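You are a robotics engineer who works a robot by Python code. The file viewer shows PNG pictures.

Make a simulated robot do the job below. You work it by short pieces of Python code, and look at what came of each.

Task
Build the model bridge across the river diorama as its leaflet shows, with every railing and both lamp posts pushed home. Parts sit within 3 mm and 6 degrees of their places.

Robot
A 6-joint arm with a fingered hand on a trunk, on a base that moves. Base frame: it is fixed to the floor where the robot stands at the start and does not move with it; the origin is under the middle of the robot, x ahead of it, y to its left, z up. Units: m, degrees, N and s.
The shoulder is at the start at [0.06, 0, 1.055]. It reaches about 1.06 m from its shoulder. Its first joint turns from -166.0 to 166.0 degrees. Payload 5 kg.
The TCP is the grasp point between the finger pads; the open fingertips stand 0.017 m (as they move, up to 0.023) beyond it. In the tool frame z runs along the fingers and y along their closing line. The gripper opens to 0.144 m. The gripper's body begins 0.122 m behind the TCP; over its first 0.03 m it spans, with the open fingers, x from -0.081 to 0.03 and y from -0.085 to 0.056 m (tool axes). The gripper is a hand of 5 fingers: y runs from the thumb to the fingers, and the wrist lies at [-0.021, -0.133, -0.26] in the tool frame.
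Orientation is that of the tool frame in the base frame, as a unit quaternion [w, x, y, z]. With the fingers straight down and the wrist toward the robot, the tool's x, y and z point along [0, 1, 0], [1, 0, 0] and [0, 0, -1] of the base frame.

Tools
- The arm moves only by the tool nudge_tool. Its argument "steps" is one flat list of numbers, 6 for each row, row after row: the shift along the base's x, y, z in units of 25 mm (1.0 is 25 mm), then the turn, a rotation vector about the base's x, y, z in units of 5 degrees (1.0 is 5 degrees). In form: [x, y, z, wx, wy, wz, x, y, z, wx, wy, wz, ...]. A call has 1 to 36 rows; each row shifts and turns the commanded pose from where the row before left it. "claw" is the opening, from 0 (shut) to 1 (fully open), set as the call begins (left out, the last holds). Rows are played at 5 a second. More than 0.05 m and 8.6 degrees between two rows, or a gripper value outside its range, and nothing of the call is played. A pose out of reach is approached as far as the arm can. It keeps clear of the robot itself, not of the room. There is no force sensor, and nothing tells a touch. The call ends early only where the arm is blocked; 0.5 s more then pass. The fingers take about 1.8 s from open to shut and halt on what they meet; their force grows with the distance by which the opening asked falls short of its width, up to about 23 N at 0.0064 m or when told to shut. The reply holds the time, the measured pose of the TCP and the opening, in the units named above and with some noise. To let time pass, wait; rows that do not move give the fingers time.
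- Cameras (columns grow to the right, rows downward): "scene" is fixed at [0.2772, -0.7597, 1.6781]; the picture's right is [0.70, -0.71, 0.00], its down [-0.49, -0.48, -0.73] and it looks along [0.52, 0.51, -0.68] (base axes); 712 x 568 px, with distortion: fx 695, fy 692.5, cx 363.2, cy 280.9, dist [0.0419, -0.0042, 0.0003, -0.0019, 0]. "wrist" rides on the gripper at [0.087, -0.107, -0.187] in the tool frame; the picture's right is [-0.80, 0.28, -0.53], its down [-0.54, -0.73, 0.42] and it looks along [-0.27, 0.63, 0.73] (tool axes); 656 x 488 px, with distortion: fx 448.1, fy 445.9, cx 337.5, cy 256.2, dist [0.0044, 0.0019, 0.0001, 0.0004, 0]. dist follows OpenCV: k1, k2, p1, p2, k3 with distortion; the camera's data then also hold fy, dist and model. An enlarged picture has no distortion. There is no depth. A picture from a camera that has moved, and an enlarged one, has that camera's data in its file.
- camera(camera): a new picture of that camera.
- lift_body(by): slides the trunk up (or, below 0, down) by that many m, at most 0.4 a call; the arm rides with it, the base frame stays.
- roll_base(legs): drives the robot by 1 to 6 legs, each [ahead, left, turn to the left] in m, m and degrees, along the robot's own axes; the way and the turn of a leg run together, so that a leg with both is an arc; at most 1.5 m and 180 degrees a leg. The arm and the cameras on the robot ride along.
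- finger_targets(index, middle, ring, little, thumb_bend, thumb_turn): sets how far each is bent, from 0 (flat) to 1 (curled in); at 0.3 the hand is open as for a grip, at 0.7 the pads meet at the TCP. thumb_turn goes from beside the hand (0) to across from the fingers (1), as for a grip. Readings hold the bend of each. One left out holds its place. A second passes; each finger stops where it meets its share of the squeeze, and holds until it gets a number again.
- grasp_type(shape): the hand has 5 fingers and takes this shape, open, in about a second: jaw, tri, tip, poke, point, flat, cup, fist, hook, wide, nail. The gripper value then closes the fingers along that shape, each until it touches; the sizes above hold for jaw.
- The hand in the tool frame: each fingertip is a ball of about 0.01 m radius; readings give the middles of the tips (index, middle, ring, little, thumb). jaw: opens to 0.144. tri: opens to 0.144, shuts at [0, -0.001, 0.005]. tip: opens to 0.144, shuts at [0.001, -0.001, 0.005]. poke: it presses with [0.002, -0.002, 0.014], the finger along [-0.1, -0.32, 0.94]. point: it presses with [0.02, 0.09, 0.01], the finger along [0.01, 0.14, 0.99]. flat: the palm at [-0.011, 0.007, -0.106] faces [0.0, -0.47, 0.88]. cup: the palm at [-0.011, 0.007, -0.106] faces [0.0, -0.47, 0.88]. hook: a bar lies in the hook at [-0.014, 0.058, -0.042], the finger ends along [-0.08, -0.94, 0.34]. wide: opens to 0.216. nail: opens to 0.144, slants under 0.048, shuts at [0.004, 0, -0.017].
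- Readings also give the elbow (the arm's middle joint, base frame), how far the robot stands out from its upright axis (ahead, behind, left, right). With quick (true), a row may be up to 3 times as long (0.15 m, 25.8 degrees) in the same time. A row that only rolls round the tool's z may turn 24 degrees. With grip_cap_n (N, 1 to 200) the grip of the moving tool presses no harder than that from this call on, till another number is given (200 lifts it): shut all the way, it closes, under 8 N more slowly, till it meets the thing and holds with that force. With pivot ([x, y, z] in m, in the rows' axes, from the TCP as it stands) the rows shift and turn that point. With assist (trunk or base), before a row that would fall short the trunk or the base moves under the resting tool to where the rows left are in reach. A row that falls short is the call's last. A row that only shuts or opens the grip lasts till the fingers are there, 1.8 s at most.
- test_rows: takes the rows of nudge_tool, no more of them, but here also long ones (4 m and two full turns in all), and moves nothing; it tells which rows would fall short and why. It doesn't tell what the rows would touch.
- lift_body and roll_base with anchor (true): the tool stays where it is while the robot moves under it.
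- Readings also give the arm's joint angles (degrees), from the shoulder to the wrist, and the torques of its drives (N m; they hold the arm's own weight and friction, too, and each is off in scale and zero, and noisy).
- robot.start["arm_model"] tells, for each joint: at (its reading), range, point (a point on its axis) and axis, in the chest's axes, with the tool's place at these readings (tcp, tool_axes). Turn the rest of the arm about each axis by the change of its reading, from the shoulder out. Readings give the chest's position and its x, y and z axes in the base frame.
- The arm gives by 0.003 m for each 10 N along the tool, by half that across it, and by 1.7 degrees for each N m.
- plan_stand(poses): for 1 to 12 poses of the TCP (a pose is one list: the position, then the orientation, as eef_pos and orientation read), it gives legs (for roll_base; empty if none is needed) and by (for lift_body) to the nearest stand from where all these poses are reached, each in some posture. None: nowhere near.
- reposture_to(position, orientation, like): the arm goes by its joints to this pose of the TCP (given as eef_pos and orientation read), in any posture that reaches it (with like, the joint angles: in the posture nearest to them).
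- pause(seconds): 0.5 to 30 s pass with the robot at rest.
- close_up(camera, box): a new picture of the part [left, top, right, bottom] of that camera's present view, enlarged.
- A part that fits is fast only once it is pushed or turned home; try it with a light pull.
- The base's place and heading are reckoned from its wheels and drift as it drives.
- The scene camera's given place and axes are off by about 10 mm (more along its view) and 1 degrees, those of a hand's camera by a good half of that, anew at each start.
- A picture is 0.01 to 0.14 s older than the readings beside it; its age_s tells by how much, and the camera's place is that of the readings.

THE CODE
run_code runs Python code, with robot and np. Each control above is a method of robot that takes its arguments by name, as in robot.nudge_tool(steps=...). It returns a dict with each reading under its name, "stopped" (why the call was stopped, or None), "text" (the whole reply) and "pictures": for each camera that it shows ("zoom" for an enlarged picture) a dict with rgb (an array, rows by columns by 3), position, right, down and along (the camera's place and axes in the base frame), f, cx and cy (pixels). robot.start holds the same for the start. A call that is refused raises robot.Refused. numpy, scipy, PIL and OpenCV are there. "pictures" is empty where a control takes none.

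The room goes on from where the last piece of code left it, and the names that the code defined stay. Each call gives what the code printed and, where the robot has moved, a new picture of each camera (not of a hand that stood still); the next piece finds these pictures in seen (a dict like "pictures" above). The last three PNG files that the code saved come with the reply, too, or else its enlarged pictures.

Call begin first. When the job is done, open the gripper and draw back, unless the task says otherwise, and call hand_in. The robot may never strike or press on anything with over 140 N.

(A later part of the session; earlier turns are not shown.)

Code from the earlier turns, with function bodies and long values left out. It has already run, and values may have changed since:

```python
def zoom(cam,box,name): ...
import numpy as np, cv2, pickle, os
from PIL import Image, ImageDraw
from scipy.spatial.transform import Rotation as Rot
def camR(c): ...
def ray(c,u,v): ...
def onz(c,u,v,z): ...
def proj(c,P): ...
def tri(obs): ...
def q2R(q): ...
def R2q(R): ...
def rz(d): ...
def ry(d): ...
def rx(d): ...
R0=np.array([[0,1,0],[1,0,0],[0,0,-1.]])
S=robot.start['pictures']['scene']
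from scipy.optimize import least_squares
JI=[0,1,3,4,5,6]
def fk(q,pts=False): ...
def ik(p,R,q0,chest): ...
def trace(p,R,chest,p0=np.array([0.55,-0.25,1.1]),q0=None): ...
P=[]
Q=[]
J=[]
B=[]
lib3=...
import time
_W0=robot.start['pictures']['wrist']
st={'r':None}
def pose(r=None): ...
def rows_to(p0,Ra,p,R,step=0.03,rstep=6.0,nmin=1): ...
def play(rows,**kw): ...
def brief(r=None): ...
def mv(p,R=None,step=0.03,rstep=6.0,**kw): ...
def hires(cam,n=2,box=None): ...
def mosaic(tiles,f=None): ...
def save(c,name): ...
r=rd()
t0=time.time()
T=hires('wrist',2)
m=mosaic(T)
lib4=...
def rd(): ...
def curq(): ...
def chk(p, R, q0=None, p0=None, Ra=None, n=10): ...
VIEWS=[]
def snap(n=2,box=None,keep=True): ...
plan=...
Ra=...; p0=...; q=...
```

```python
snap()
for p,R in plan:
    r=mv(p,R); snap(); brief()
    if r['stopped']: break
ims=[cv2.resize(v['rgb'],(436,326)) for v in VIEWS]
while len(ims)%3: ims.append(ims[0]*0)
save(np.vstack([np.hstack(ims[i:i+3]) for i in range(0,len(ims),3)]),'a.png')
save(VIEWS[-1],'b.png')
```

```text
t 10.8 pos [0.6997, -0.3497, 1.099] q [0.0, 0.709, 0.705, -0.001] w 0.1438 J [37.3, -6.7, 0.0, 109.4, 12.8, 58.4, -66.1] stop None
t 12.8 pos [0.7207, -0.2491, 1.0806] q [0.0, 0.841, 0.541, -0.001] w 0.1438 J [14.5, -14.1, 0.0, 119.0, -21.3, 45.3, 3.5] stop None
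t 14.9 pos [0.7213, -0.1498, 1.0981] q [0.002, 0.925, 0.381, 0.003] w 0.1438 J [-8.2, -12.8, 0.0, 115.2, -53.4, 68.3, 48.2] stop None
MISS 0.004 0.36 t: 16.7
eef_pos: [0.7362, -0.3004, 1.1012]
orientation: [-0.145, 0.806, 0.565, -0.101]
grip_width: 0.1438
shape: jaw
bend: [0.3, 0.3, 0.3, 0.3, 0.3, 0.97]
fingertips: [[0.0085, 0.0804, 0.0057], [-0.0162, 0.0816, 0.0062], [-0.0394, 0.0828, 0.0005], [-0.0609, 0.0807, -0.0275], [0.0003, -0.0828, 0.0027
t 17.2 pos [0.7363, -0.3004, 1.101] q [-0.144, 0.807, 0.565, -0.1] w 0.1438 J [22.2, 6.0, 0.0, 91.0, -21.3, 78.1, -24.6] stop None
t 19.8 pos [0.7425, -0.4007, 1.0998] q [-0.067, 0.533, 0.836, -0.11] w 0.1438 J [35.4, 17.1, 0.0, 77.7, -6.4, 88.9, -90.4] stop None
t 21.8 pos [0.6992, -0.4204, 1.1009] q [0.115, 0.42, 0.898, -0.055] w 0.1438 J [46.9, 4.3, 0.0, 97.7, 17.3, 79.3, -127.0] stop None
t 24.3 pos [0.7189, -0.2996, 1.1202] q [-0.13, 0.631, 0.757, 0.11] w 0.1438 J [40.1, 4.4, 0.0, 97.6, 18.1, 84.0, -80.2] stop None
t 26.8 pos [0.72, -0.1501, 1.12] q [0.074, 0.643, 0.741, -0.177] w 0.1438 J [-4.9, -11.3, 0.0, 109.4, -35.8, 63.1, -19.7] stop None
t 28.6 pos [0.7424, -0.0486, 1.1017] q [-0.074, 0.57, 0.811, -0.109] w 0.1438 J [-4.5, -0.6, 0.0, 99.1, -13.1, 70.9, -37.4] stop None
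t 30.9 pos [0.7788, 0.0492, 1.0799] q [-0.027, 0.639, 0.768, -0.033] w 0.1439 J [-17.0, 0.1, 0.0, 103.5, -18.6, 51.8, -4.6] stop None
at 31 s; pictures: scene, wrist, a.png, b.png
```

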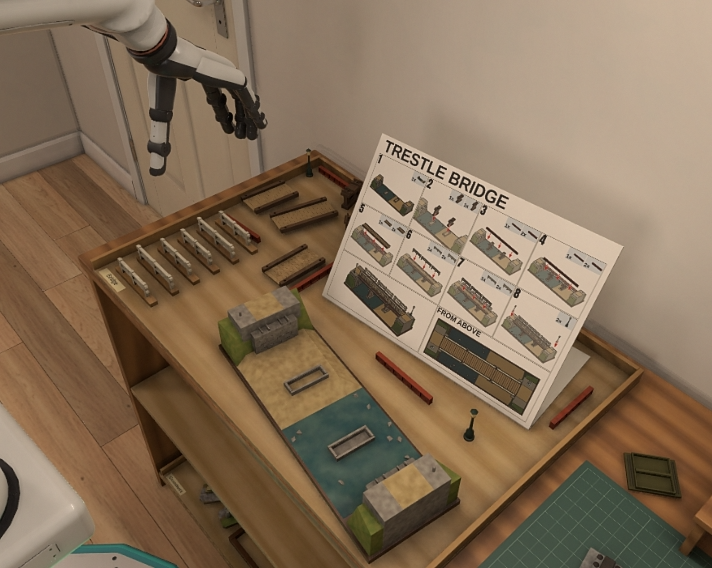

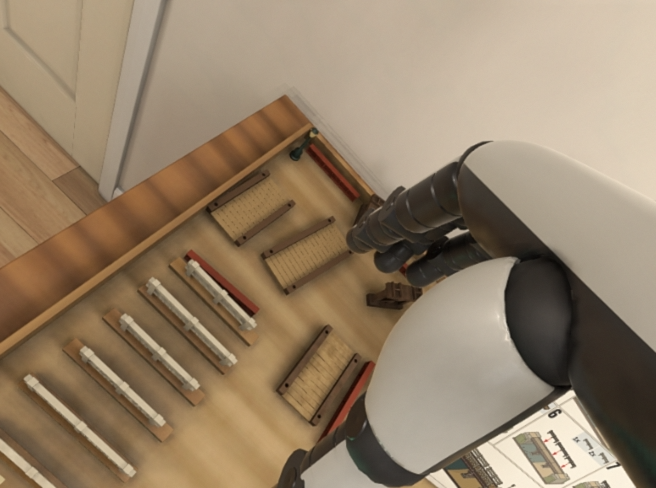

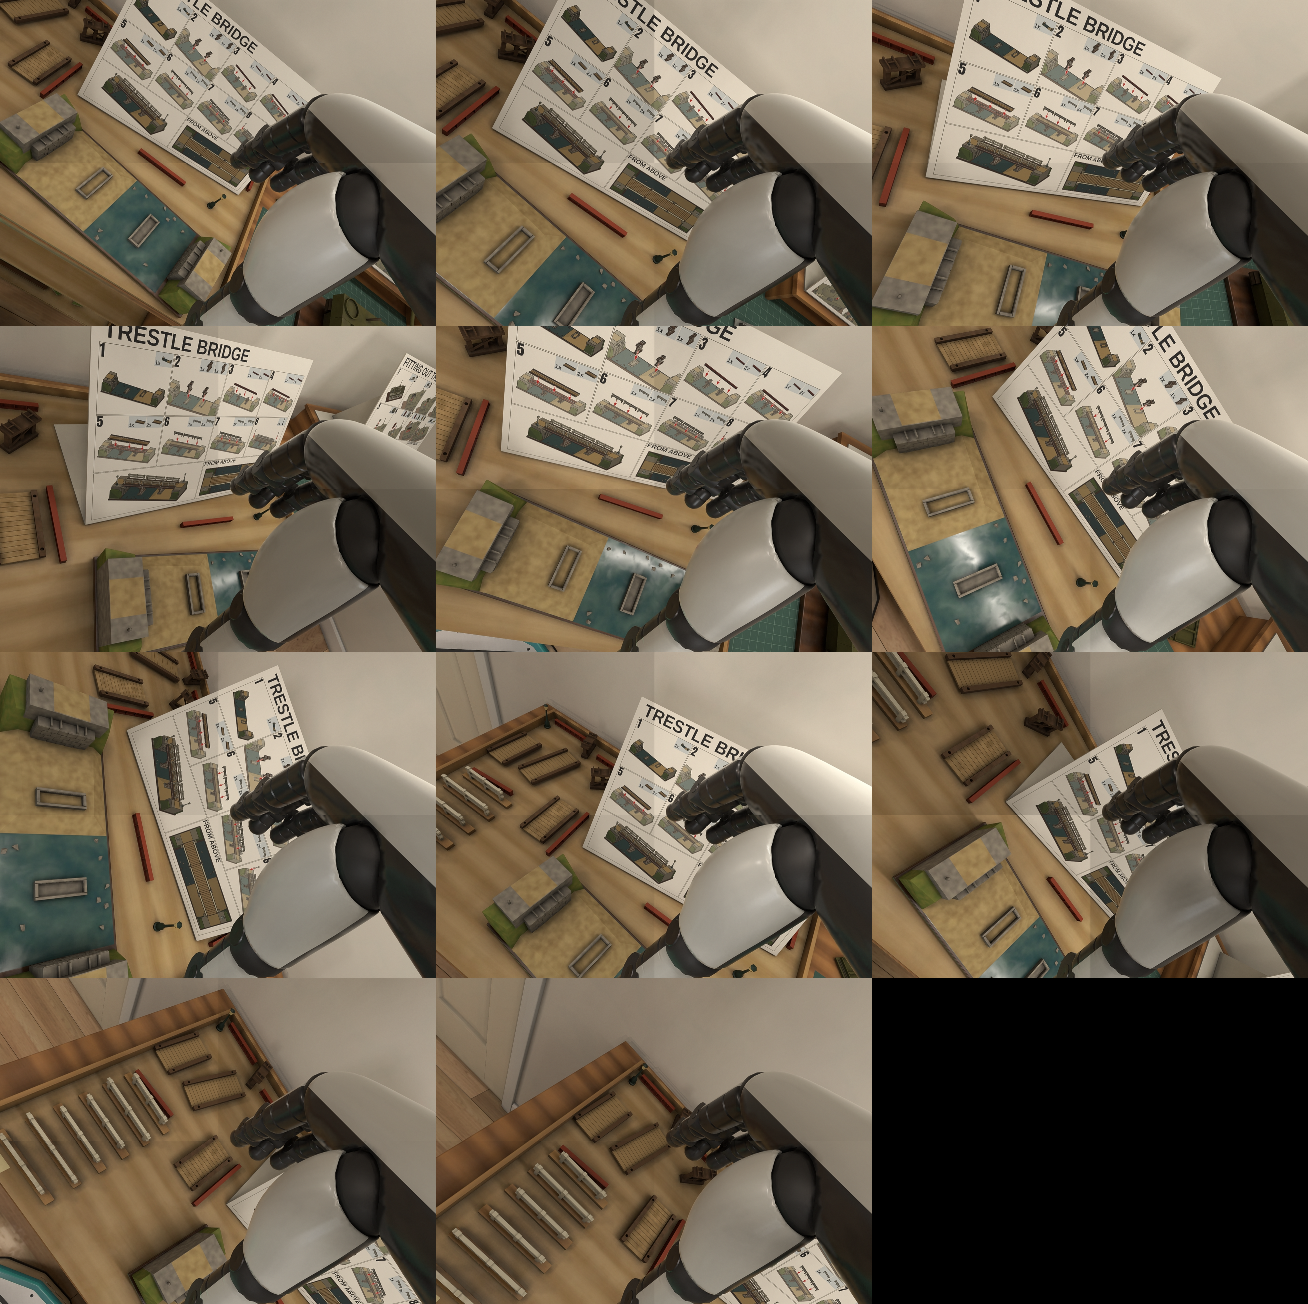

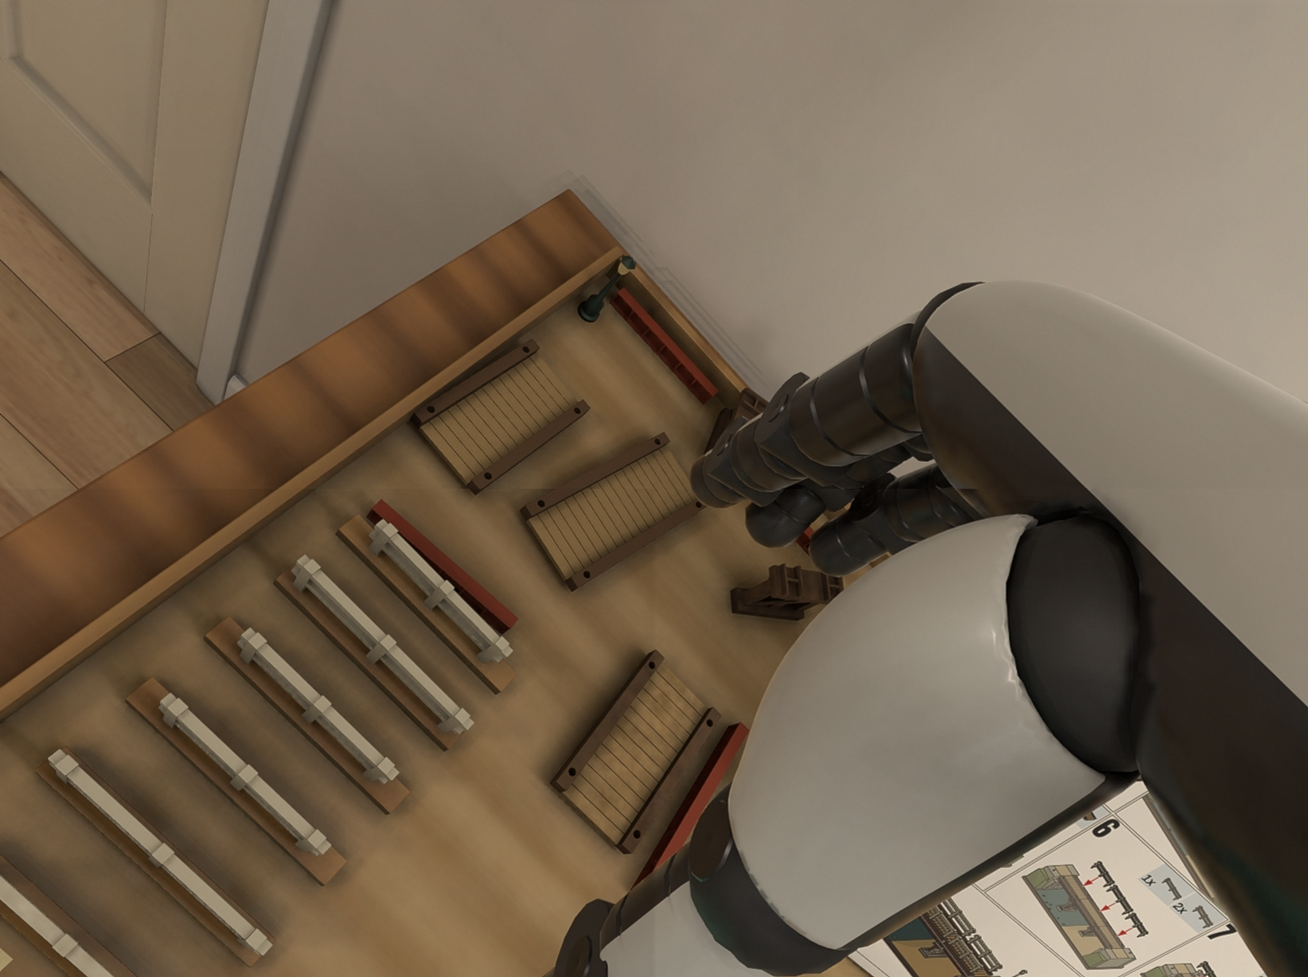

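```python
SC0=mosaic(hires('scene',4,(70,110,660,568)));print(SC0['rgb'].shape,SC0['f'])
pickle.dump((VIEWS,SC0),open('views0.pkl','wb'))
def handmask(c):
    h,w=c['rgb'].shape[:2];m=np.full((h,w),255,np.uint8)
    poly=np.array([[680,470],[790,360],[960,265],[1100,280],[1308,380],[1308,977],[540,977],[570,890],[690,800],[735,680],[800,580],[730,540]])
    cv2.fillPoly(m,[poly],0);return m
sift=cv2.SIFT_create(6000,contrastThreshold=0.015)
ALL=VIEWS+[SC0];F=[]
for i,c in enumerate(ALL):
    g=cv2.cvtColor(c['rgb'],cv2.COLOR_RGB2GRAY)
    k,d=sift.detectAndCompute(g,handmask(c) if i<len(VIEWS) else None)
    d=np.sqrt(d/d.sum(1,keepdims=True))
    F.append((np.array([p.pt for p in k]),d));print(len(k),end=' ')
def nrm(c,P): return (P-[c['cx'],c['cy']])/c['f']
bf=cv2.BFMatcher();M={}
for i in range(len(ALL)):
    for j in range(i+1,len(ALL)):
        ms=bf.knnMatch(F[i][1],F[j][1],k=2)
        g=np.array([(a.queryIdx,a.trainIdx) for a,b in ms if a.distance<0.8*b.distance])
        if len(g)<15: continue
        a=nrm(ALL[i],F[i][0][g[:,0]]);b=nrm(ALL[j],F[j][0][g[:,1]])
        da=np.c_[a,np.ones(len(a))]@camR(ALL[i]).T;db=np.c_[b,np.ones(len(b))]@camR(ALL[j]).T
        n=np.cross(da,db);dist=np.abs(n@(ALL[j]['position']-ALL[i]['position']))/np.linalg.norm(n,axis=1)
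        ok=dist<0.03;g=g[ok];a=a[ok];b=b[ok]
        if len(g)<15: continue
        E,inl=cv2.findEssentialMat(a,b,np.eye(3),cv2.RANSAC,0.9999,1.2/900)
        if inl is None or inl.sum()<15: continue
        M[i,j]=g[inl.ravel()>0]
print({k:len(v) for k,v in M.items()})
```

```text
(2236, 2840, 3) 3369.7
2670 2407 2355 3023 2430 2227 2368 2072 1883 1506 1376 6000 {(0, 1): 710, (0, 2): 533, (0, 3): 324, (0, 4): 413, (0, 5): 509, (0, 6): 531, (0, 7): 354, (0, 8): 208, (0, 9): 18, (0, 11): 501, (1, 2): 654, (1, 3): 368, (1, 4): 520, (1, 5): 624, (1, 6): 458, (1, 7): 376, (1, 8): 237, (1, 11): 452, (2, 3): 580, (2, 4): 598, (2, 5): 485, (2, 6): 348, (2, 7): 277, (2, 8): 270, (2, 11): 385, (3, 4): 379, (3, 5): 268, (3, 6): 260, (3, 7): 256, (3, 8): 350, (3, 9): 58, (3, 10): 24, (3, 11): 266, (4, 5): 418, (4, 6): 276, (4, 7): 221, (4, 8): 166, (4, 11): 315, (5, 6): 436, (5, 7): 371, (5, 8): 166, (5, 9): 16, (5, 11): 343, (6, 7): 358, (6, 8): 249, (6, 11): 448, (7, 8): 210, (7, 9): 40, (7, 10): 18, (7, 11): 269, (8, 9): 122, (8, 10): 32, (8, 11): 126, (9, 10): 132}
at 31 s; pictures: 115_zoom.png, 116_zoom.png, 117_zoom.png
```

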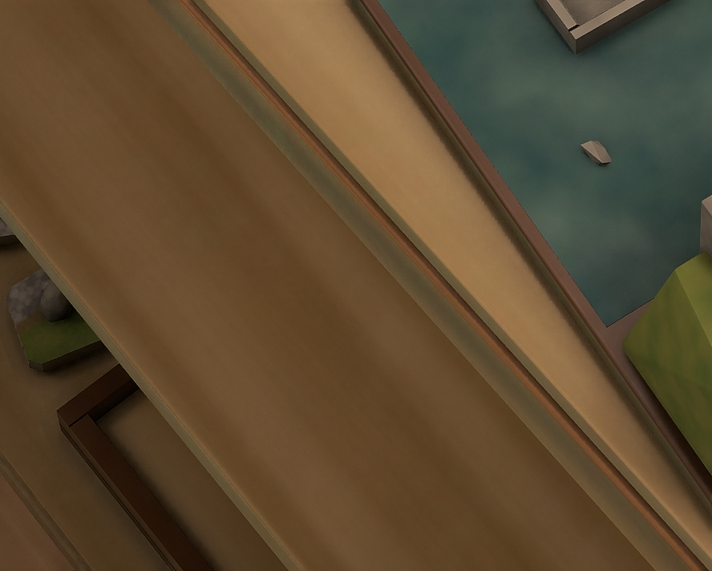

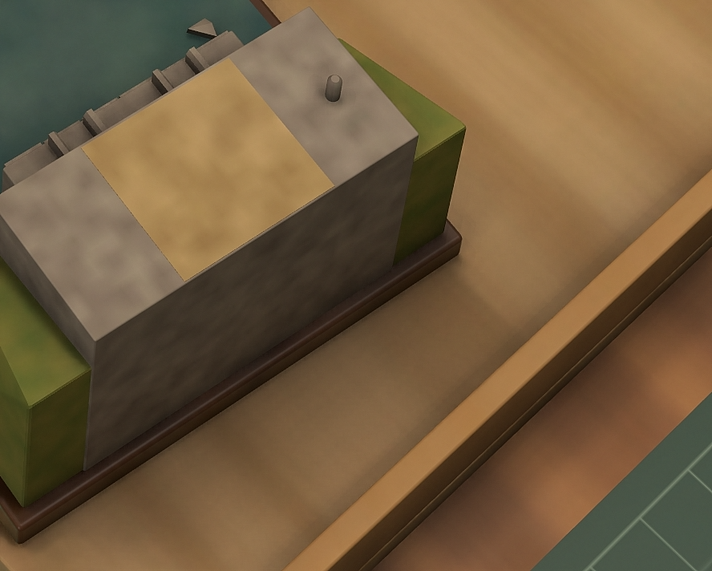

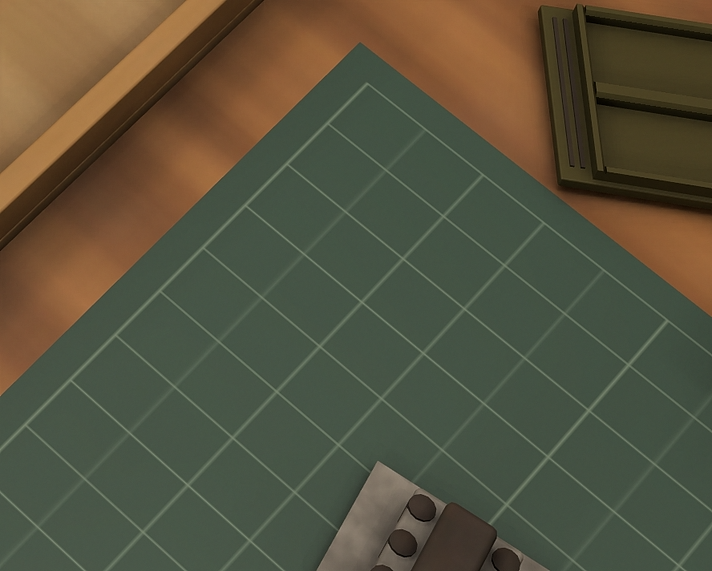

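```python
def build_tracks(M,minlen=3):
    par={}
    def fd(a):
        par.setdefault(a,a)
        while par[a]!=a: par[a]=par[par[a]];a=par[a]
        return a
    for (i,j),g in M.items():
        for a,b in g: par[fd((i,a))]=fd((j,b))
    tr={}
    for k in list(par): tr.setdefault(fd(k),[]).append(k)
    return [t for t in tr.values() if len(t)>=minlen and len(set(i for i,_ in t))==len(t)]
TR=build_tracks(M,3);print(len(TR))
ci=np.array([i for t in TR for i,a in t]);ti=np.array([n for n,t in enumerate(TR) for _ in t])
uv=np.array([nrm(ALL[i],F[i][0][a]) for t in TR for i,a in t])
def rod(v): return cv2.Rodrigues(np.array(v,float))[0]
def triall(Rs,Cs,ci,ti,uv,w):
    d=np.einsum('nij,nj->ni',Rs[ci],np.c_[uv,np.ones(len(uv))]);d/=np.linalg.norm(d,axis=1)[:,None]
    Mx=(np.eye(3)-d[:,:,None]*d[:,None,:])*w[:,None,None];nt=ti.max()+1
    A=np.stack([np.bincount(ti,Mx[:,a,b],nt) for a in range(3) for b in range(3)],1).reshape(nt,3,3)+1e-9*np.eye(3)
    mb=np.einsum('nij,nj->ni',Mx,Cs[ci]);B=np.stack([np.bincount(ti,mb[:,a],nt) for a in range(3)],1)
    X=np.linalg.solve(A,B[...,None])[...,0]
    q=np.einsum('nji,nj->ni',Rs[ci],X[ti]-Cs[ci])
    return X,q[:,:2]/q[:,2:]-uv,q[:,2]
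NV=len(VIEWS)
def unpack(x,free):
    Rs=[];Cs=[]
    for i,c in enumerate(VIEWS):
        R=camR(c);U,_,Vt=np.linalg.svd(R);R=U@Vt
        C=c['position']+R@x[3:6];R=R@rod(x[:3])
        if free: R=rod(x[16+6*i:19+6*i])@R;C=C+x[19+6*i:22+6*i]
        Rs.append(R);Cs.append(C)
    R=camR(SC0);U,_,Vt=np.linalg.svd(R)
    Rs.append(rod(x[6:9])@U@Vt);Cs.append(SC0['position']+x[9:12])
    return np.array(Rs),np.array(Cs)
def adj(x):
    u=uv.copy();wv=ci<NV
    u[wv]=u[wv]*(1+x[12])+x[13:15];u[~wv]*=1+x[15];return u
w=np.where(ci<NV,1.0,1.0)
def res(x,free,keep,sp=0.001,sr=0.003):
    Rs,Cs=unpack(x,free);X,e,z=triall(Rs,Cs,ci,ti,adj(x),w*keep+1e-6)
    e=(e*np.where(ci<NV,900,1800)[:,None]*keep[:,None]).ravel()/0.5
    pr=[x[12:16]/0.003]
    if free: pr.append((x[16:].reshape(-1,6)/([sr]*3+[sp]*3)).ravel())
    return np.r_[e,np.concatenate(pr)]
keep=np.ones(len(ci))
s=least_squares(res,np.zeros(16),args=(False,keep),loss='soft_l1',x_scale=0.01,max_nfev=30)
print(s.x,np.median(np.abs(s.fun))*.5)
x=np.r_[s.x,np.zeros(6*NV)]
for it in range(3):
    Rs,Cs=unpack(x,True);X,e,z=triall(Rs,Cs,ci,ti,adj(x),w*keep+1e-6)
    en=np.linalg.norm(e,axis=1)*np.where(ci<NV,900,1800)
    bad=np.bincount(ti,en>[8,2,1.3][it])>0;keep=(~bad[ti]).astype(float)
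    s=least_squares(res,x,args=(True,keep),x_scale=0.01,max_nfev=12);x=s.x
    print(keep.sum(),np.sqrt(np.mean(s.fun**2))*.5,x[:16])
print(np.c_[np.degrees(x[16:].reshape(-1,6)[:,:3]),x[16:].reshape(-1,6)[:,3:]*1000].round(2))
```

```text
1695
[ 0.0004 -0.008  -0.0051  0.0026 -0.0002 -0.0152 -0.0098 -0.0123 -0.0164 -0.0237 -0.0314  0.0159  0.001   0.0006 -0.0011 -0.0292] 0.38865511698956196
7633.0 0.45928189318397933 [-0.002  -0.0056 -0.0044  0.0013 -0.0026 -0.017  -0.0126 -0.0123 -0.0217 -0.0142 -0.0134  0.0023 -0.0014 -0.0004 -0.0006 -0.0087]
7219.0 0.2676814794774153 [-0.0025 -0.0049 -0.0036  0.0002 -0.0023 -0.014  -0.0132 -0.0124 -0.0224 -0.0097 -0.0084 -0.0047  0.0001  0.0003 -0.0005 -0.0033]
6876.0 0.22285176183964778 [-0.0024 -0.0047 -0.0042  0.0002 -0.0023 -0.0137 -0.0136 -0.0124 -0.0212 -0.0078 -0.0079 -0.0062 -0.      0.     -0.0005 -0.0017]
[[ 0.09  0.05 -0.03  0.05  0.65  0.73]
 [ 0.08 -0.02  0.06  0.13 -0.05 -0.58]
 [ 0.02  0.08  0.05  0.13 -0.52 -0.11]
 [-0.01  0.01  0.   -0.06  0.03  0.21]
 [-0.01  0.07 -0.03 -0.37  0.31  0.23]
 [ 0.01  0.05 -0.04  0.84  0.02  0.96]
 [ 0.03 -0.08 -0.   -0.36  0.33 -0.52]
 [-0.02 -0.04 -0.   -0.25 -0.52 -0.3 ]
 [ 0.   -0.04  0.03  0.23 -0.46 -0.02]
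 [-0.02 -0.08 -0.   -0.81 -0.32 -0.06]
 [-0.04  0.02  0.01  0.49  0.54 -0.54]]
at 31 s; pictures: none, as the robot has not moved
```

```python
CAL={'x':x[:16].copy()}
lib5=r'''
def ortho(R):
    U,_,Vt=np.linalg.svd(R);return U@Vt
def rod(v): return cv2.Rodrigues(np.array(v,float))[0]
def setcam(c,R,C):
    d=dict(c);d['right'],d['down'],d['along']=R[:,0].copy(),R[:,1].copy(),R[:,2].copy();d['position']=np.array(C,float);return d
def calw(c):
    x=CAL['x'];R=ortho(camR(c));d=setcam(c,R@rod(x[:3]),c['position']+R@x[3:6])
    k=1+x[12];d['f']=c['f']/k;d['cx']=c['cx']-x[13]*d['f'];d['cy']=c['cy']-x[14]*d['f']
    if 'fy' in c: d['fy']=c['fy']/k
    return d
def cals(c):
    x=CAL['x'];R=ortho(camR(c));d=setcam(c,rod(x[6:9])@R,c['position']+x[9:12]);d['f']=c['f']/(1+x[15])
    if 'fy' in c: d['fy']=c['fy']/(1+x[15])
    return d
def draw(c,pts=(),segs=(),col=(255,0,255),img=None,r=3):
    im=(c['rgb'] if img is None else img).copy()
    for p in pts:
        u=proj(c,p)[0];cv2.circle(im,(int(u[0]*16),int(u[1]*16)),int(r*16),col,1,cv2.LINE_AA,4)
    for a,b in segs:
        u=proj(c,[a,b]);cv2.line(im,tuple((u[0]*16).astype(int).tolist()),tuple((u[1]*16).astype(int).tolist()),col,1,cv2.LINE_AA,4)
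    return im
def rect(c,o,ex,ey,ur,vr,res=0.0002,grid=0.01,gain=1.0):
    # picture of the plane o+u*ex+v*ey; u to the right, v upward
    o,ex,ey=[np.array(a,float) for a in (o,ex,ey)]
    us=np.arange(ur[0],ur[1],res);vs=np.arange(vr[1],vr[0],-res)
    U,V=np.meshgrid(us,vs);P=o+U[...,None]*ex+V[...,None]*ey
    q=proj(c,P.reshape(-1,3)).reshape(*U.shape,2).astype(np.float32)
    im=cv2.remap(c['rgb'],q[...,0],q[...,1],cv2.INTER_CUBIC)
    if gain!=1: im=(255*(im/255.)**(1/gain)).astype(np.uint8)
    if grid:
        for g in np.arange(np.ceil(ur[0]/grid),ur[1]/grid):
            i=int(round((g*grid-ur[0])/res));cv2.line(im,(i,0),(i,8),(0,255,255),1);cv2.putText(im,'%d'%round(g*grid*1000),(i-12,20),0,0.33,(0,255,255),1)
            for h in np.arange(np.ceil(vr[0]/grid),vr[1]/grid):
                j=int(round((vr[1]-h*grid)/res));cv2.circle(im,(i,j),1,(0,255,255),-1)
        for h in np.arange(np.ceil(vr[0]/grid),vr[1]/grid):
            j=int(round((vr[1]-h*grid)/res));cv2.putText(im,'%d'%round(h*grid*1000),(2,j+4),0,0.33,(0,255,255),1)
    return im
'''
open('lib5.py','w').write(lib5); exec(lib5)
Rs,Cs=unpack(x,True);X,e,z=triall(Rs,Cs,ci,ti,adj(x),keep+1e-6)
good=np.bincount(ti,keep)>0;Xg=X[good]
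CV=[setcam(calw(v),Rs[i],Cs[i]) for i,v in enumerate(VIEWS)];CS=cals(SC0)
v=calw(VIEWS[-1]);p,R=pose(VIEWS[-1]['read'])
im=v['rgb'].copy()
for t in VIEWS[-1]['read']['fingertips']:
    P=p+R@np.array(t);d=np.linalg.norm(P-v['position'])
    im=draw(v,[P],img=im,r=0.01/d*v['f']);im=draw(VIEWS[-1],[P],img=im,r=0.01/d*v['f'],col=(0,255,0))
save(im[350:,450:1000],'a.png')
low=Xg[Xg[:,2]<0.87];print(np.sort(low[:,2]).round(4))
save(draw(CS,Xg,r=6)[::2,::2],'b.png')
```

```text
[0.8084 0.8097 0.8112 0.8115 0.8115 0.8117 0.8117 0.8128 0.8143 0.8145 0.8151 0.8154 0.8158 0.8164 0.8169 0.8175 0.8176 0.8177 0.8177 0.8177 0.8178
 0.8179 0.818  0.8181 0.8183 0.8186 0.8186 0.8186 0.8189 0.8189 0.8189 0.8193 0.8193 0.8194 0.8194 0.8194 0.8195 0.8196 0.8196 0.8196 0.8196 0.8197
 0.8197 0.8197 0.8198 0.8198 0.8198 0.8198 0.8198 0.8198 0.8199 0.8199 0.8199 0.8199 0.8199 0.82   0.82   0.82   0.82   0.82   0.82   0.8201 0.8201
 0.8201 0.8201 0.8201 0.8201 0.8202 0.8202 0.8202 0.8202 0.8202 0.8202 0.8202 0.8203 0.8203 0.8203 0.8204 0.8204 0.8204 0.8204 0.8205 0.8205 0.8205
 0.8206 0.8206 0.8206 0.8206 0.8207 0.8207 0.8208 0.8208 0.8208 0.8208 0.8209 0.8209 0.8209 0.821  0.821  0.8211 0.8212 0.8213 0.8213 0.8216 0.8216
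 0.8216 0.8216 0.8216 0.8216 0.8216 0.8217 0.8217 0.8218 0.8219 0.8219 0.822  0.822  0.8221 0.8221 0.8221 0.8221 0.8222 0.8222 0.8222 0.8223 0.8223
 0.8223 0.8224 0.8225 0.8225 0.8225 0.8225 0.8225 0.8225 0.8227 0.8227 0.8228 0.8231 0.8233 0.8234 0.8235 0.8237 0.824  0.8242 0.8243 0.8245 0.8246
 0.8247 0.8248 0.825  0.8253 0.8253 0.8254 0.8254 0.8254 0.8255 0.8255 0.8257 0.8257 0.8258 0.8258 0.8259 0.826  0.826  0.8261 0.8261 0.8261 0.8261
 0.8262 0.8263 0.8263 0.8264 0.8264 0.8264 0.8265 0.8269 0.8272 0.8273 0.8274 0.8274 0.8275 0.8275 0.8276 0.8277 0.8277 0.8278 0.8282 0.8283 0.8288
 0.8288 0.8296 0.8296 0.8298 0.83   0.8304 0.8308 0.8311 0.8311 0.8312 0.8322 0.8328 0.8328 0.833  0.8332 0.8333 0.8334 0.8334 0.8334 0.8335 0.8336
 0.8336 0.8336 0.8336 0.8337 0.8337 0.8338 0.8338 0.8342 0.8342 0.8343 0.8344 0.8347 0.8348 0.8352 0.8355 0.8365 0.8366 0.8374 0.8379 0.8384 0.8385
 0.8393 0.8393 0.8395 0.8396 0.8396 0.8397 0.841  0.841  0.8411 0.8411 0.8412 0.8414 0.8415 0.8416 0.8416 0.842  0.8423 0.8426 0.8427 0.8431 0.8436
 0.8436 0.8437 0.844  0.844  0.8441 0.8441 0.8442 0.8442 0.8443 0.8443 0.8445 0.8445 0.8447 0.8447 0.8449 0.8452 0.8454 0.8457 0.846  0.8471 0.8472
 0.8472 0.8475 0.8475 0.8477 0.8487 0.8489 0.8492 0.8495 0.8497 0.8497 0.8508 0.8511 0.8512 0.8519 0.852  0.852  0.8522 0.8525 0.8533 0.8534 0.8534
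 0.8534 0.8536 0.854  0.854  0.854  0.8541 0.8541 0.8549 0.8549 0.8549 0.8552 0.8552 0.8553 0.8553 0.8554 0.8555 0.8555 0.8556 0.8557 0.8568 0.857
 0.8574 0.8575 0.8575 0.8578 0.8579 0.858  0.8581 0.8583 0.8583 0.8583 0.8583 0.8591 0.8598 0.8603 0.8604 0.8604 0.8606 0.8607 0.861  0.8611 0.8613
 0.8615 0.862  0.8622 0.8622 0.8623 0.8623 0.8624 0.8625 0.8625 0.8628 0.8628 0.8629 0.8629 0.863  0.863  0.8631 0.8631 0.8631 0.8632 0.8632 0.8632
 0.8634 0.8636 0.8636 0.8636 0.8637 0.8637 0.8638 0.8639 0.8641 0.8641 0.8642 0.8643 0.8643 0.8644 0.8644 0.8644 0.8645 0.8645 0.8646 0.8646 0.8647
 0.8648 0.8649 0.865  0.865  0.8652 0.8654 0.8654 0.8656 0.8657 0.8658 0.866  0.8662 0.8664 0.8669 0.8669 0.8672 0.8673 0.8674 0.8676 0.8677 0.8678
 0.8679 0.868  0.8685 0.8685 0.8692 0.8696 0.8696 0.8696 0.8697 0.8698 0.8699 0.8699 0.87  ]
at 31 s; pictures: a.png, b.png
```

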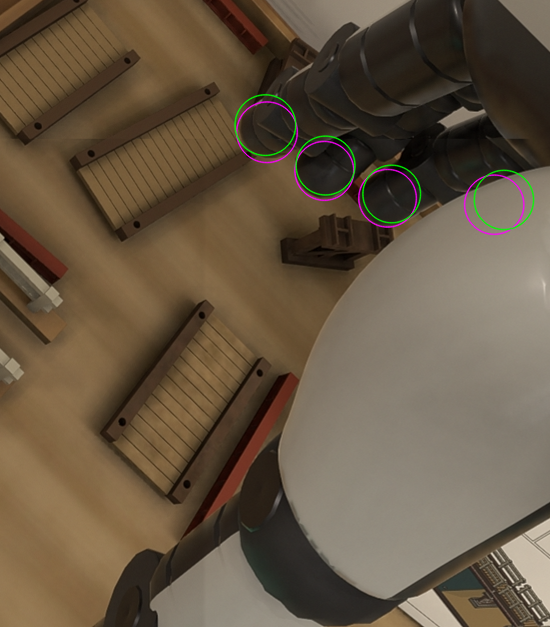

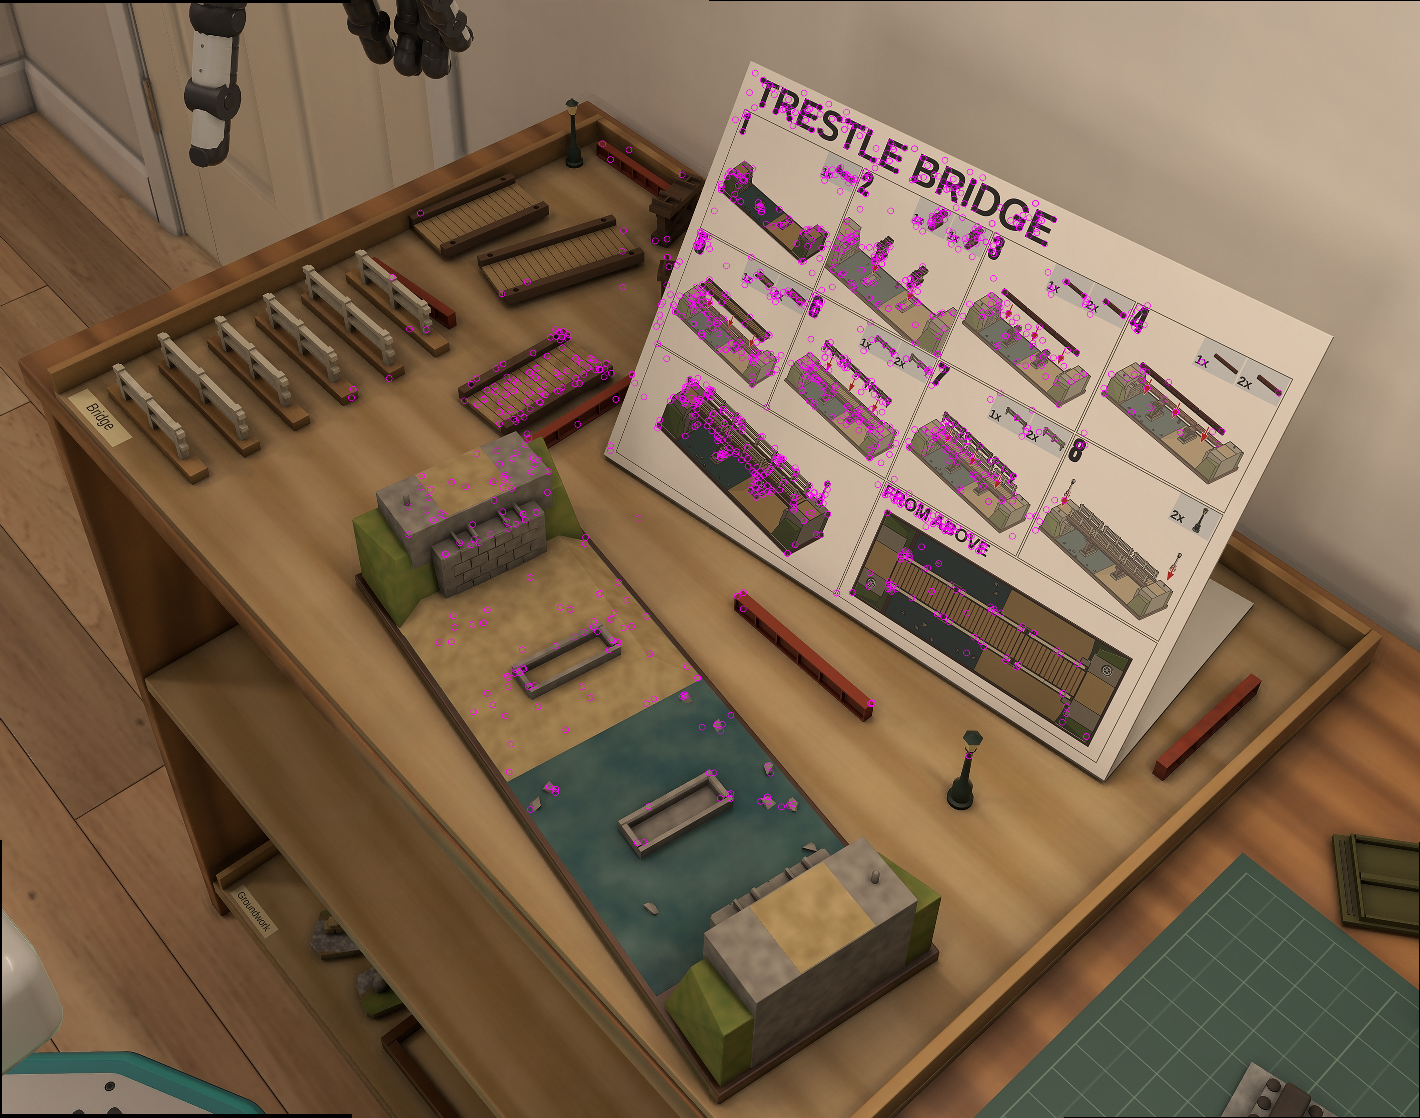

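```python
EX=np.array([0,-1.,0]);EY=np.array([1.,0,0])
def top(c,z,xr,yr,res=0.0005,grid=0.05,gain=1.3):
    # picture: right = -y (labels show -y), up = +x
    return rect(c,[0,0,z],EX,EY,(-yr[1],-yr[0]),xr,res,grid,gain)
save(top(CV[9],0.82,(0.55,1.2),(-0.2,0.35)),'a.png')
save(top(CV[8],0.82,(0.55,1.2),(-0.3,0.25)),'b.png')
save(top(CS,0.82,(0.5,1.2),(-0.65,0.35),res=0.0008),'c.png')
```

```text
at 31 s; pictures: a.png, b.png, c.png
```

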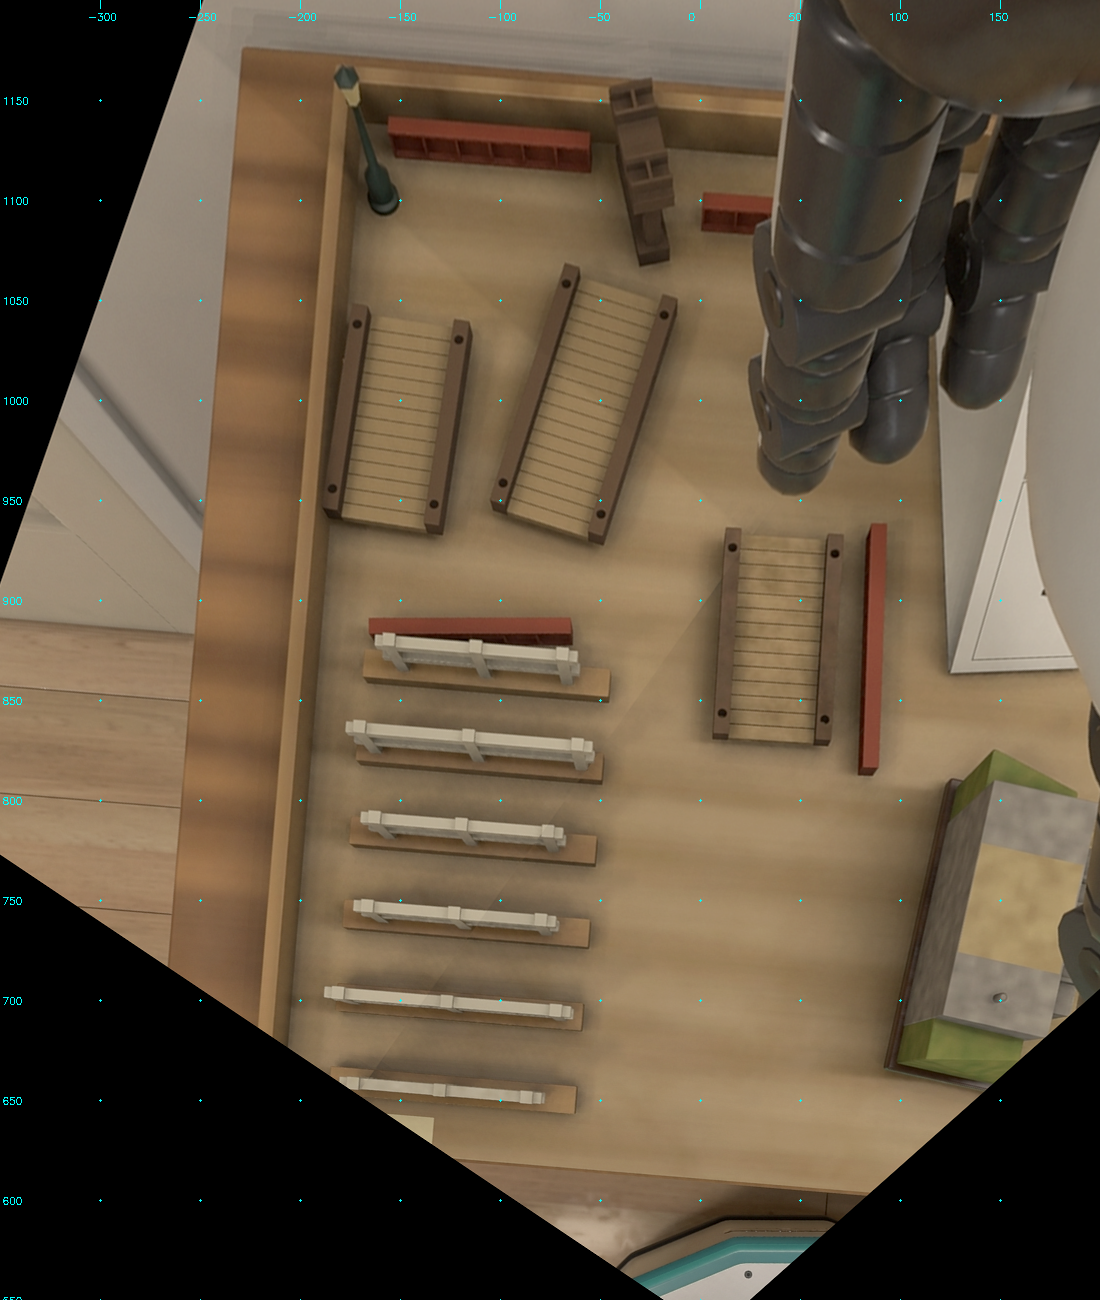

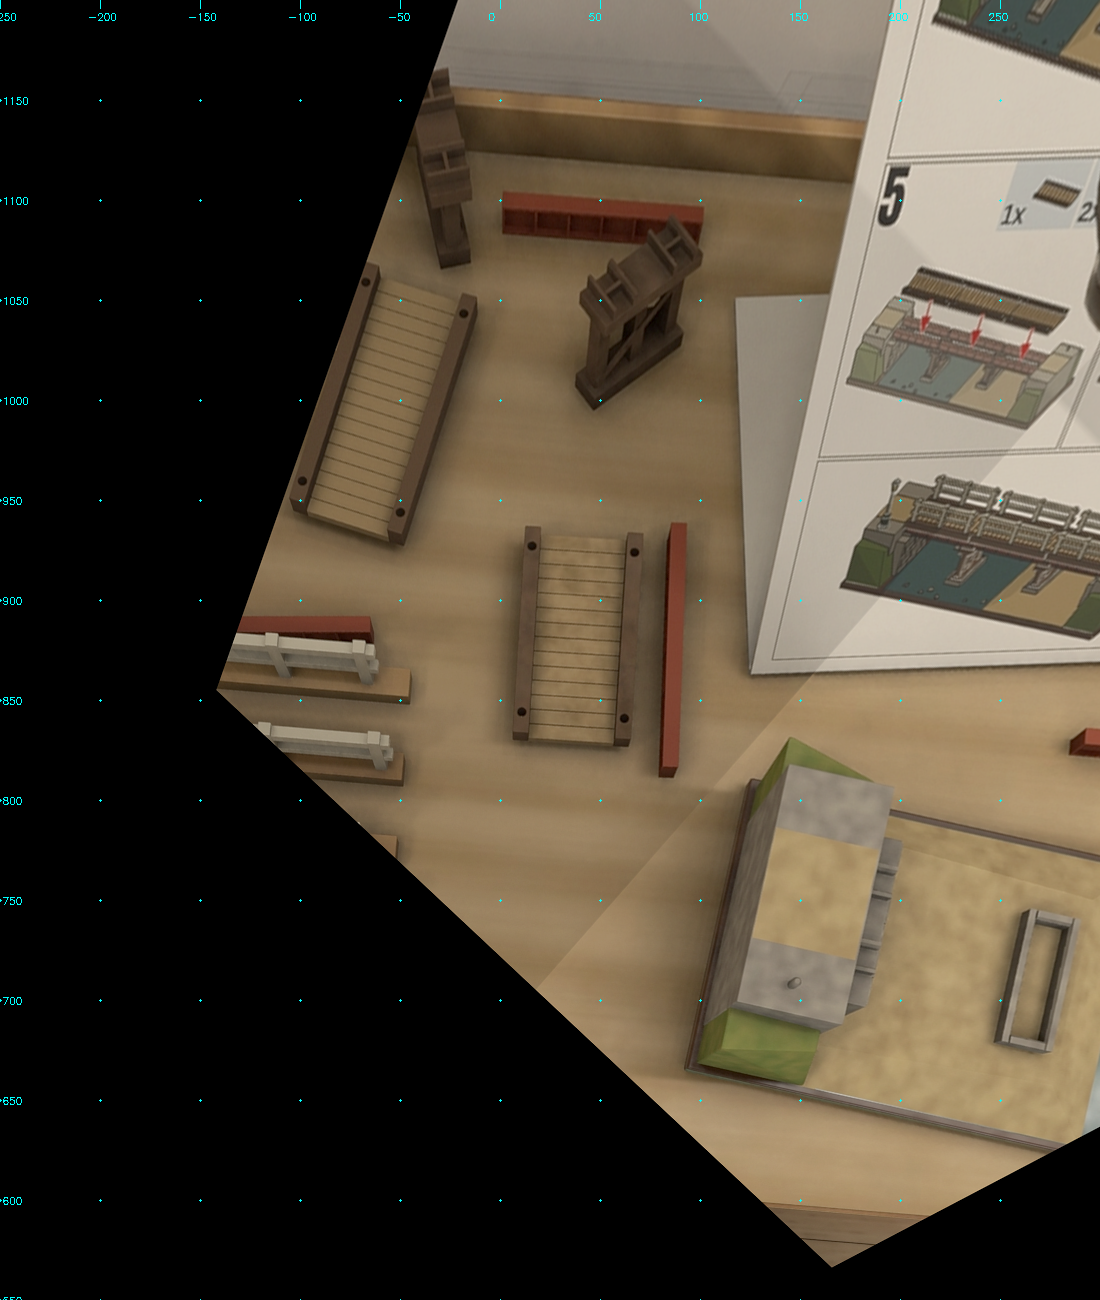

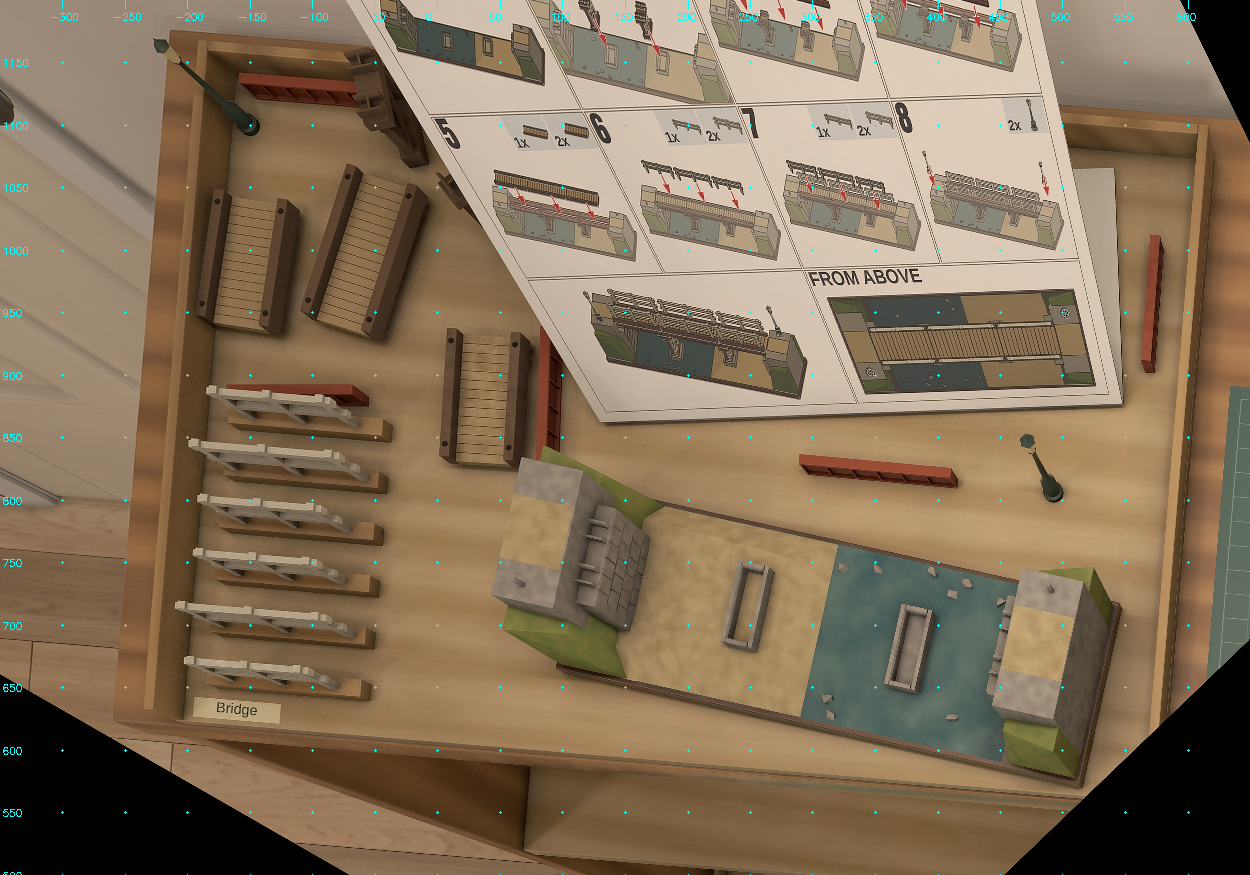

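```python
rd()
mv([0.68,-0.38,1.05],rz(-45)@R0); brief()
HS=[]
def handpic():
    p,R=pose();u=proj(cals(S),p+[0,0,0.06])[0]
    bx=[int(u[0]-110),int(u[1]-100),int(u[0]+110),int(u[1]+100)]
    z=cals(robot.close_up(camera='scene',box=bx)['pictures']['zoom']);z['read']=st['r']
    w=calw(robot.camera(camera='wrist')['pictures']['wrist']);w['read']=st['r']
    HS.append((z,w));return z,w
ims=[];ims2=[]
for sh in ['tip','nail','tri']:
    r=robot.grasp_type(shape=sh);st['r']=r;print(sh,r['grip_width'],r['bend'],r['fingertips'])
    for c in [0.7,0.3,0.08]:
        r=play([[0]*6],claw=c);r=rd();print(sh,c,r['grip_width'],r['bend'],r['fingertips'])
        z,w=handpic();ims.append(cv2.resize(z['rgb'],(474,380),interpolation=cv2.INTER_AREA));ims2.append(w['rgb'][120:,160:])
save(np.vstack([np.hstack(ims[i:i+3]) for i in range(0,9,3)]),'a.png')
save(np.vstack([np.hstack(ims2[i:i+3]) for i in range(0,9,3)]),'b.png')
```

```text
t 34.9 pos [0.6795, -0.3813, 1.0491] q [-0.003, 0.925, 0.38, 0.002] w 0.1439 J [29.0, -10.8, 0.0, 120.3, -26.6, 41.4, 15.5] stop None
tip 0.1365 [0.31, 0.9, 0.93, 0.93, 0.31, 0.97] [[0.0021, 0.0798, 0.0039], [-0.0127, -0.0053, -0.06], [-0.0358, -0.01, -0.0726], [-0.0507, -0.0136, -0.0802], [0.0003, -0.0828, 0.0027]]
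tip 0.7 0.1023 [0.42, 0.93, 0.95, 0.96, 0.42, 0.99] [[0.0002, 0.0605, 0.0061], [-0.0118, -0.0054, -0.0682], [-0.0349, -0.0106, -0.0779], [-0.052, -0.0114, -0.0884], [0.0001, -0.0613, 0.005]]
tip 0.3 0.0412 [0.58, 0.93, 0.95, 0.96, 0.58, 1.0] [[0.0001, 0.0312, 0.0062], [-0.0123, -0.005, -0.0668], [-0.0351, -0.0097, -0.0783], [-0.052, -0.0114, -0.0884], [0.0, -0.0329, 0.0039]]
tip 0.08 0.0108 [0.66, 0.93, 0.95, 0.96, 0.67, 1.0] [[0.0008, 0.0144, 0.0065], [-0.011, -0.0053, -0.0673], [-0.0358, -0.0111, -0.0788], [-0.052, -0.011, -0.0879], [0.0001, -0.0175, 0.0044]]
nail 0.136 [0.31, 0.93, 0.95, 0.96, 0.34, 0.98] [[0.0003, 0.0797, 0.0044], [-0.011, -0.0053, -0.0673], [-0.0358, -0.0111, -0.0788], [-0.052, -0.011, -0.0879], [0.0, -0.0807, 0.0028]]
nail 0.7 0.0986 [0.42, 0.93, 0.95, 0.96, 0.42, 0.99] [[0.0001, 0.0603, 0.0046], [-0.011, -0.0053, -0.0673], [-0.035, -0.0099, -0.0768], [-0.0516, -0.0116, -0.0876], [0.0002, -0.0617, 0.004]]
nail 0.3 0.0419 [0.69, 0.93, 0.95, 0.96, 0.48, 1.0] [[0.002, 0.0307, -0.0158], [-0.011, -0.0053, -0.0673], [-0.0349, -0.0097, -0.079], [-0.052, -0.0108, -0.0876], [0.0019, -0.0333, -0.0179]]
nail 0.08 0.0117 [0.73, 0.93, 0.95, 0.96, 0.52, 1.0] [[0.0041, 0.016, -0.0159], [-0.011, -0.0053, -0.0673], [-0.0359, -0.0105, -0.0785], [-0.0512, -0.013, -0.0864], [0.0032, -0.0167, -0.0173]]
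tri 0.1337 [0.32, 0.34, 0.95, 0.96, 0.33, 0.97] [[0.0106, 0.0751, 0.007], [-0.0128, 0.0747, 0.0068], [-0.0359, -0.0105, -0.0785], [-0.0512, -0.013, -0.0864], [0.0008, -0.08, 0.0022]]
tri 0.7 0.1023 [0.42, 0.42, 0.95, 0.96, 0.42, 0.99] [[0.0121, 0.0615, 0.0055], [-0.0134, 0.0609, 0.006], [-0.0359, -0.0105, -0.0785], [-0.0512, -0.013, -0.0864], [0.0, -0.0617, 0.0037]]
tri 0.3 0.0436 [0.58, 0.58, 0.95, 0.96, 0.58, 1.0] [[0.0125, 0.0311, 0.0055], [-0.0133, 0.0312, 0.0047], [-0.0357, -0.0099, -0.0783], [-0.051, -0.0118, -0.0876], [-0.0001, -0.0314, 0.0038]]
tri 0.08 0.0112 [0.66, 0.67, 0.95, 0.96, 0.67, 1.0] [[0.0121, 0.016, 0.0056], [-0.0121, 0.0165, 0.006], [-0.0348, -0.0103, -0.0775], [-0.0511, -0.0116, -0.0869], [-0.0006, -0.0175, 0.0039]]
at 57 s; pictures: scene, wrist, a.png, b.png
```

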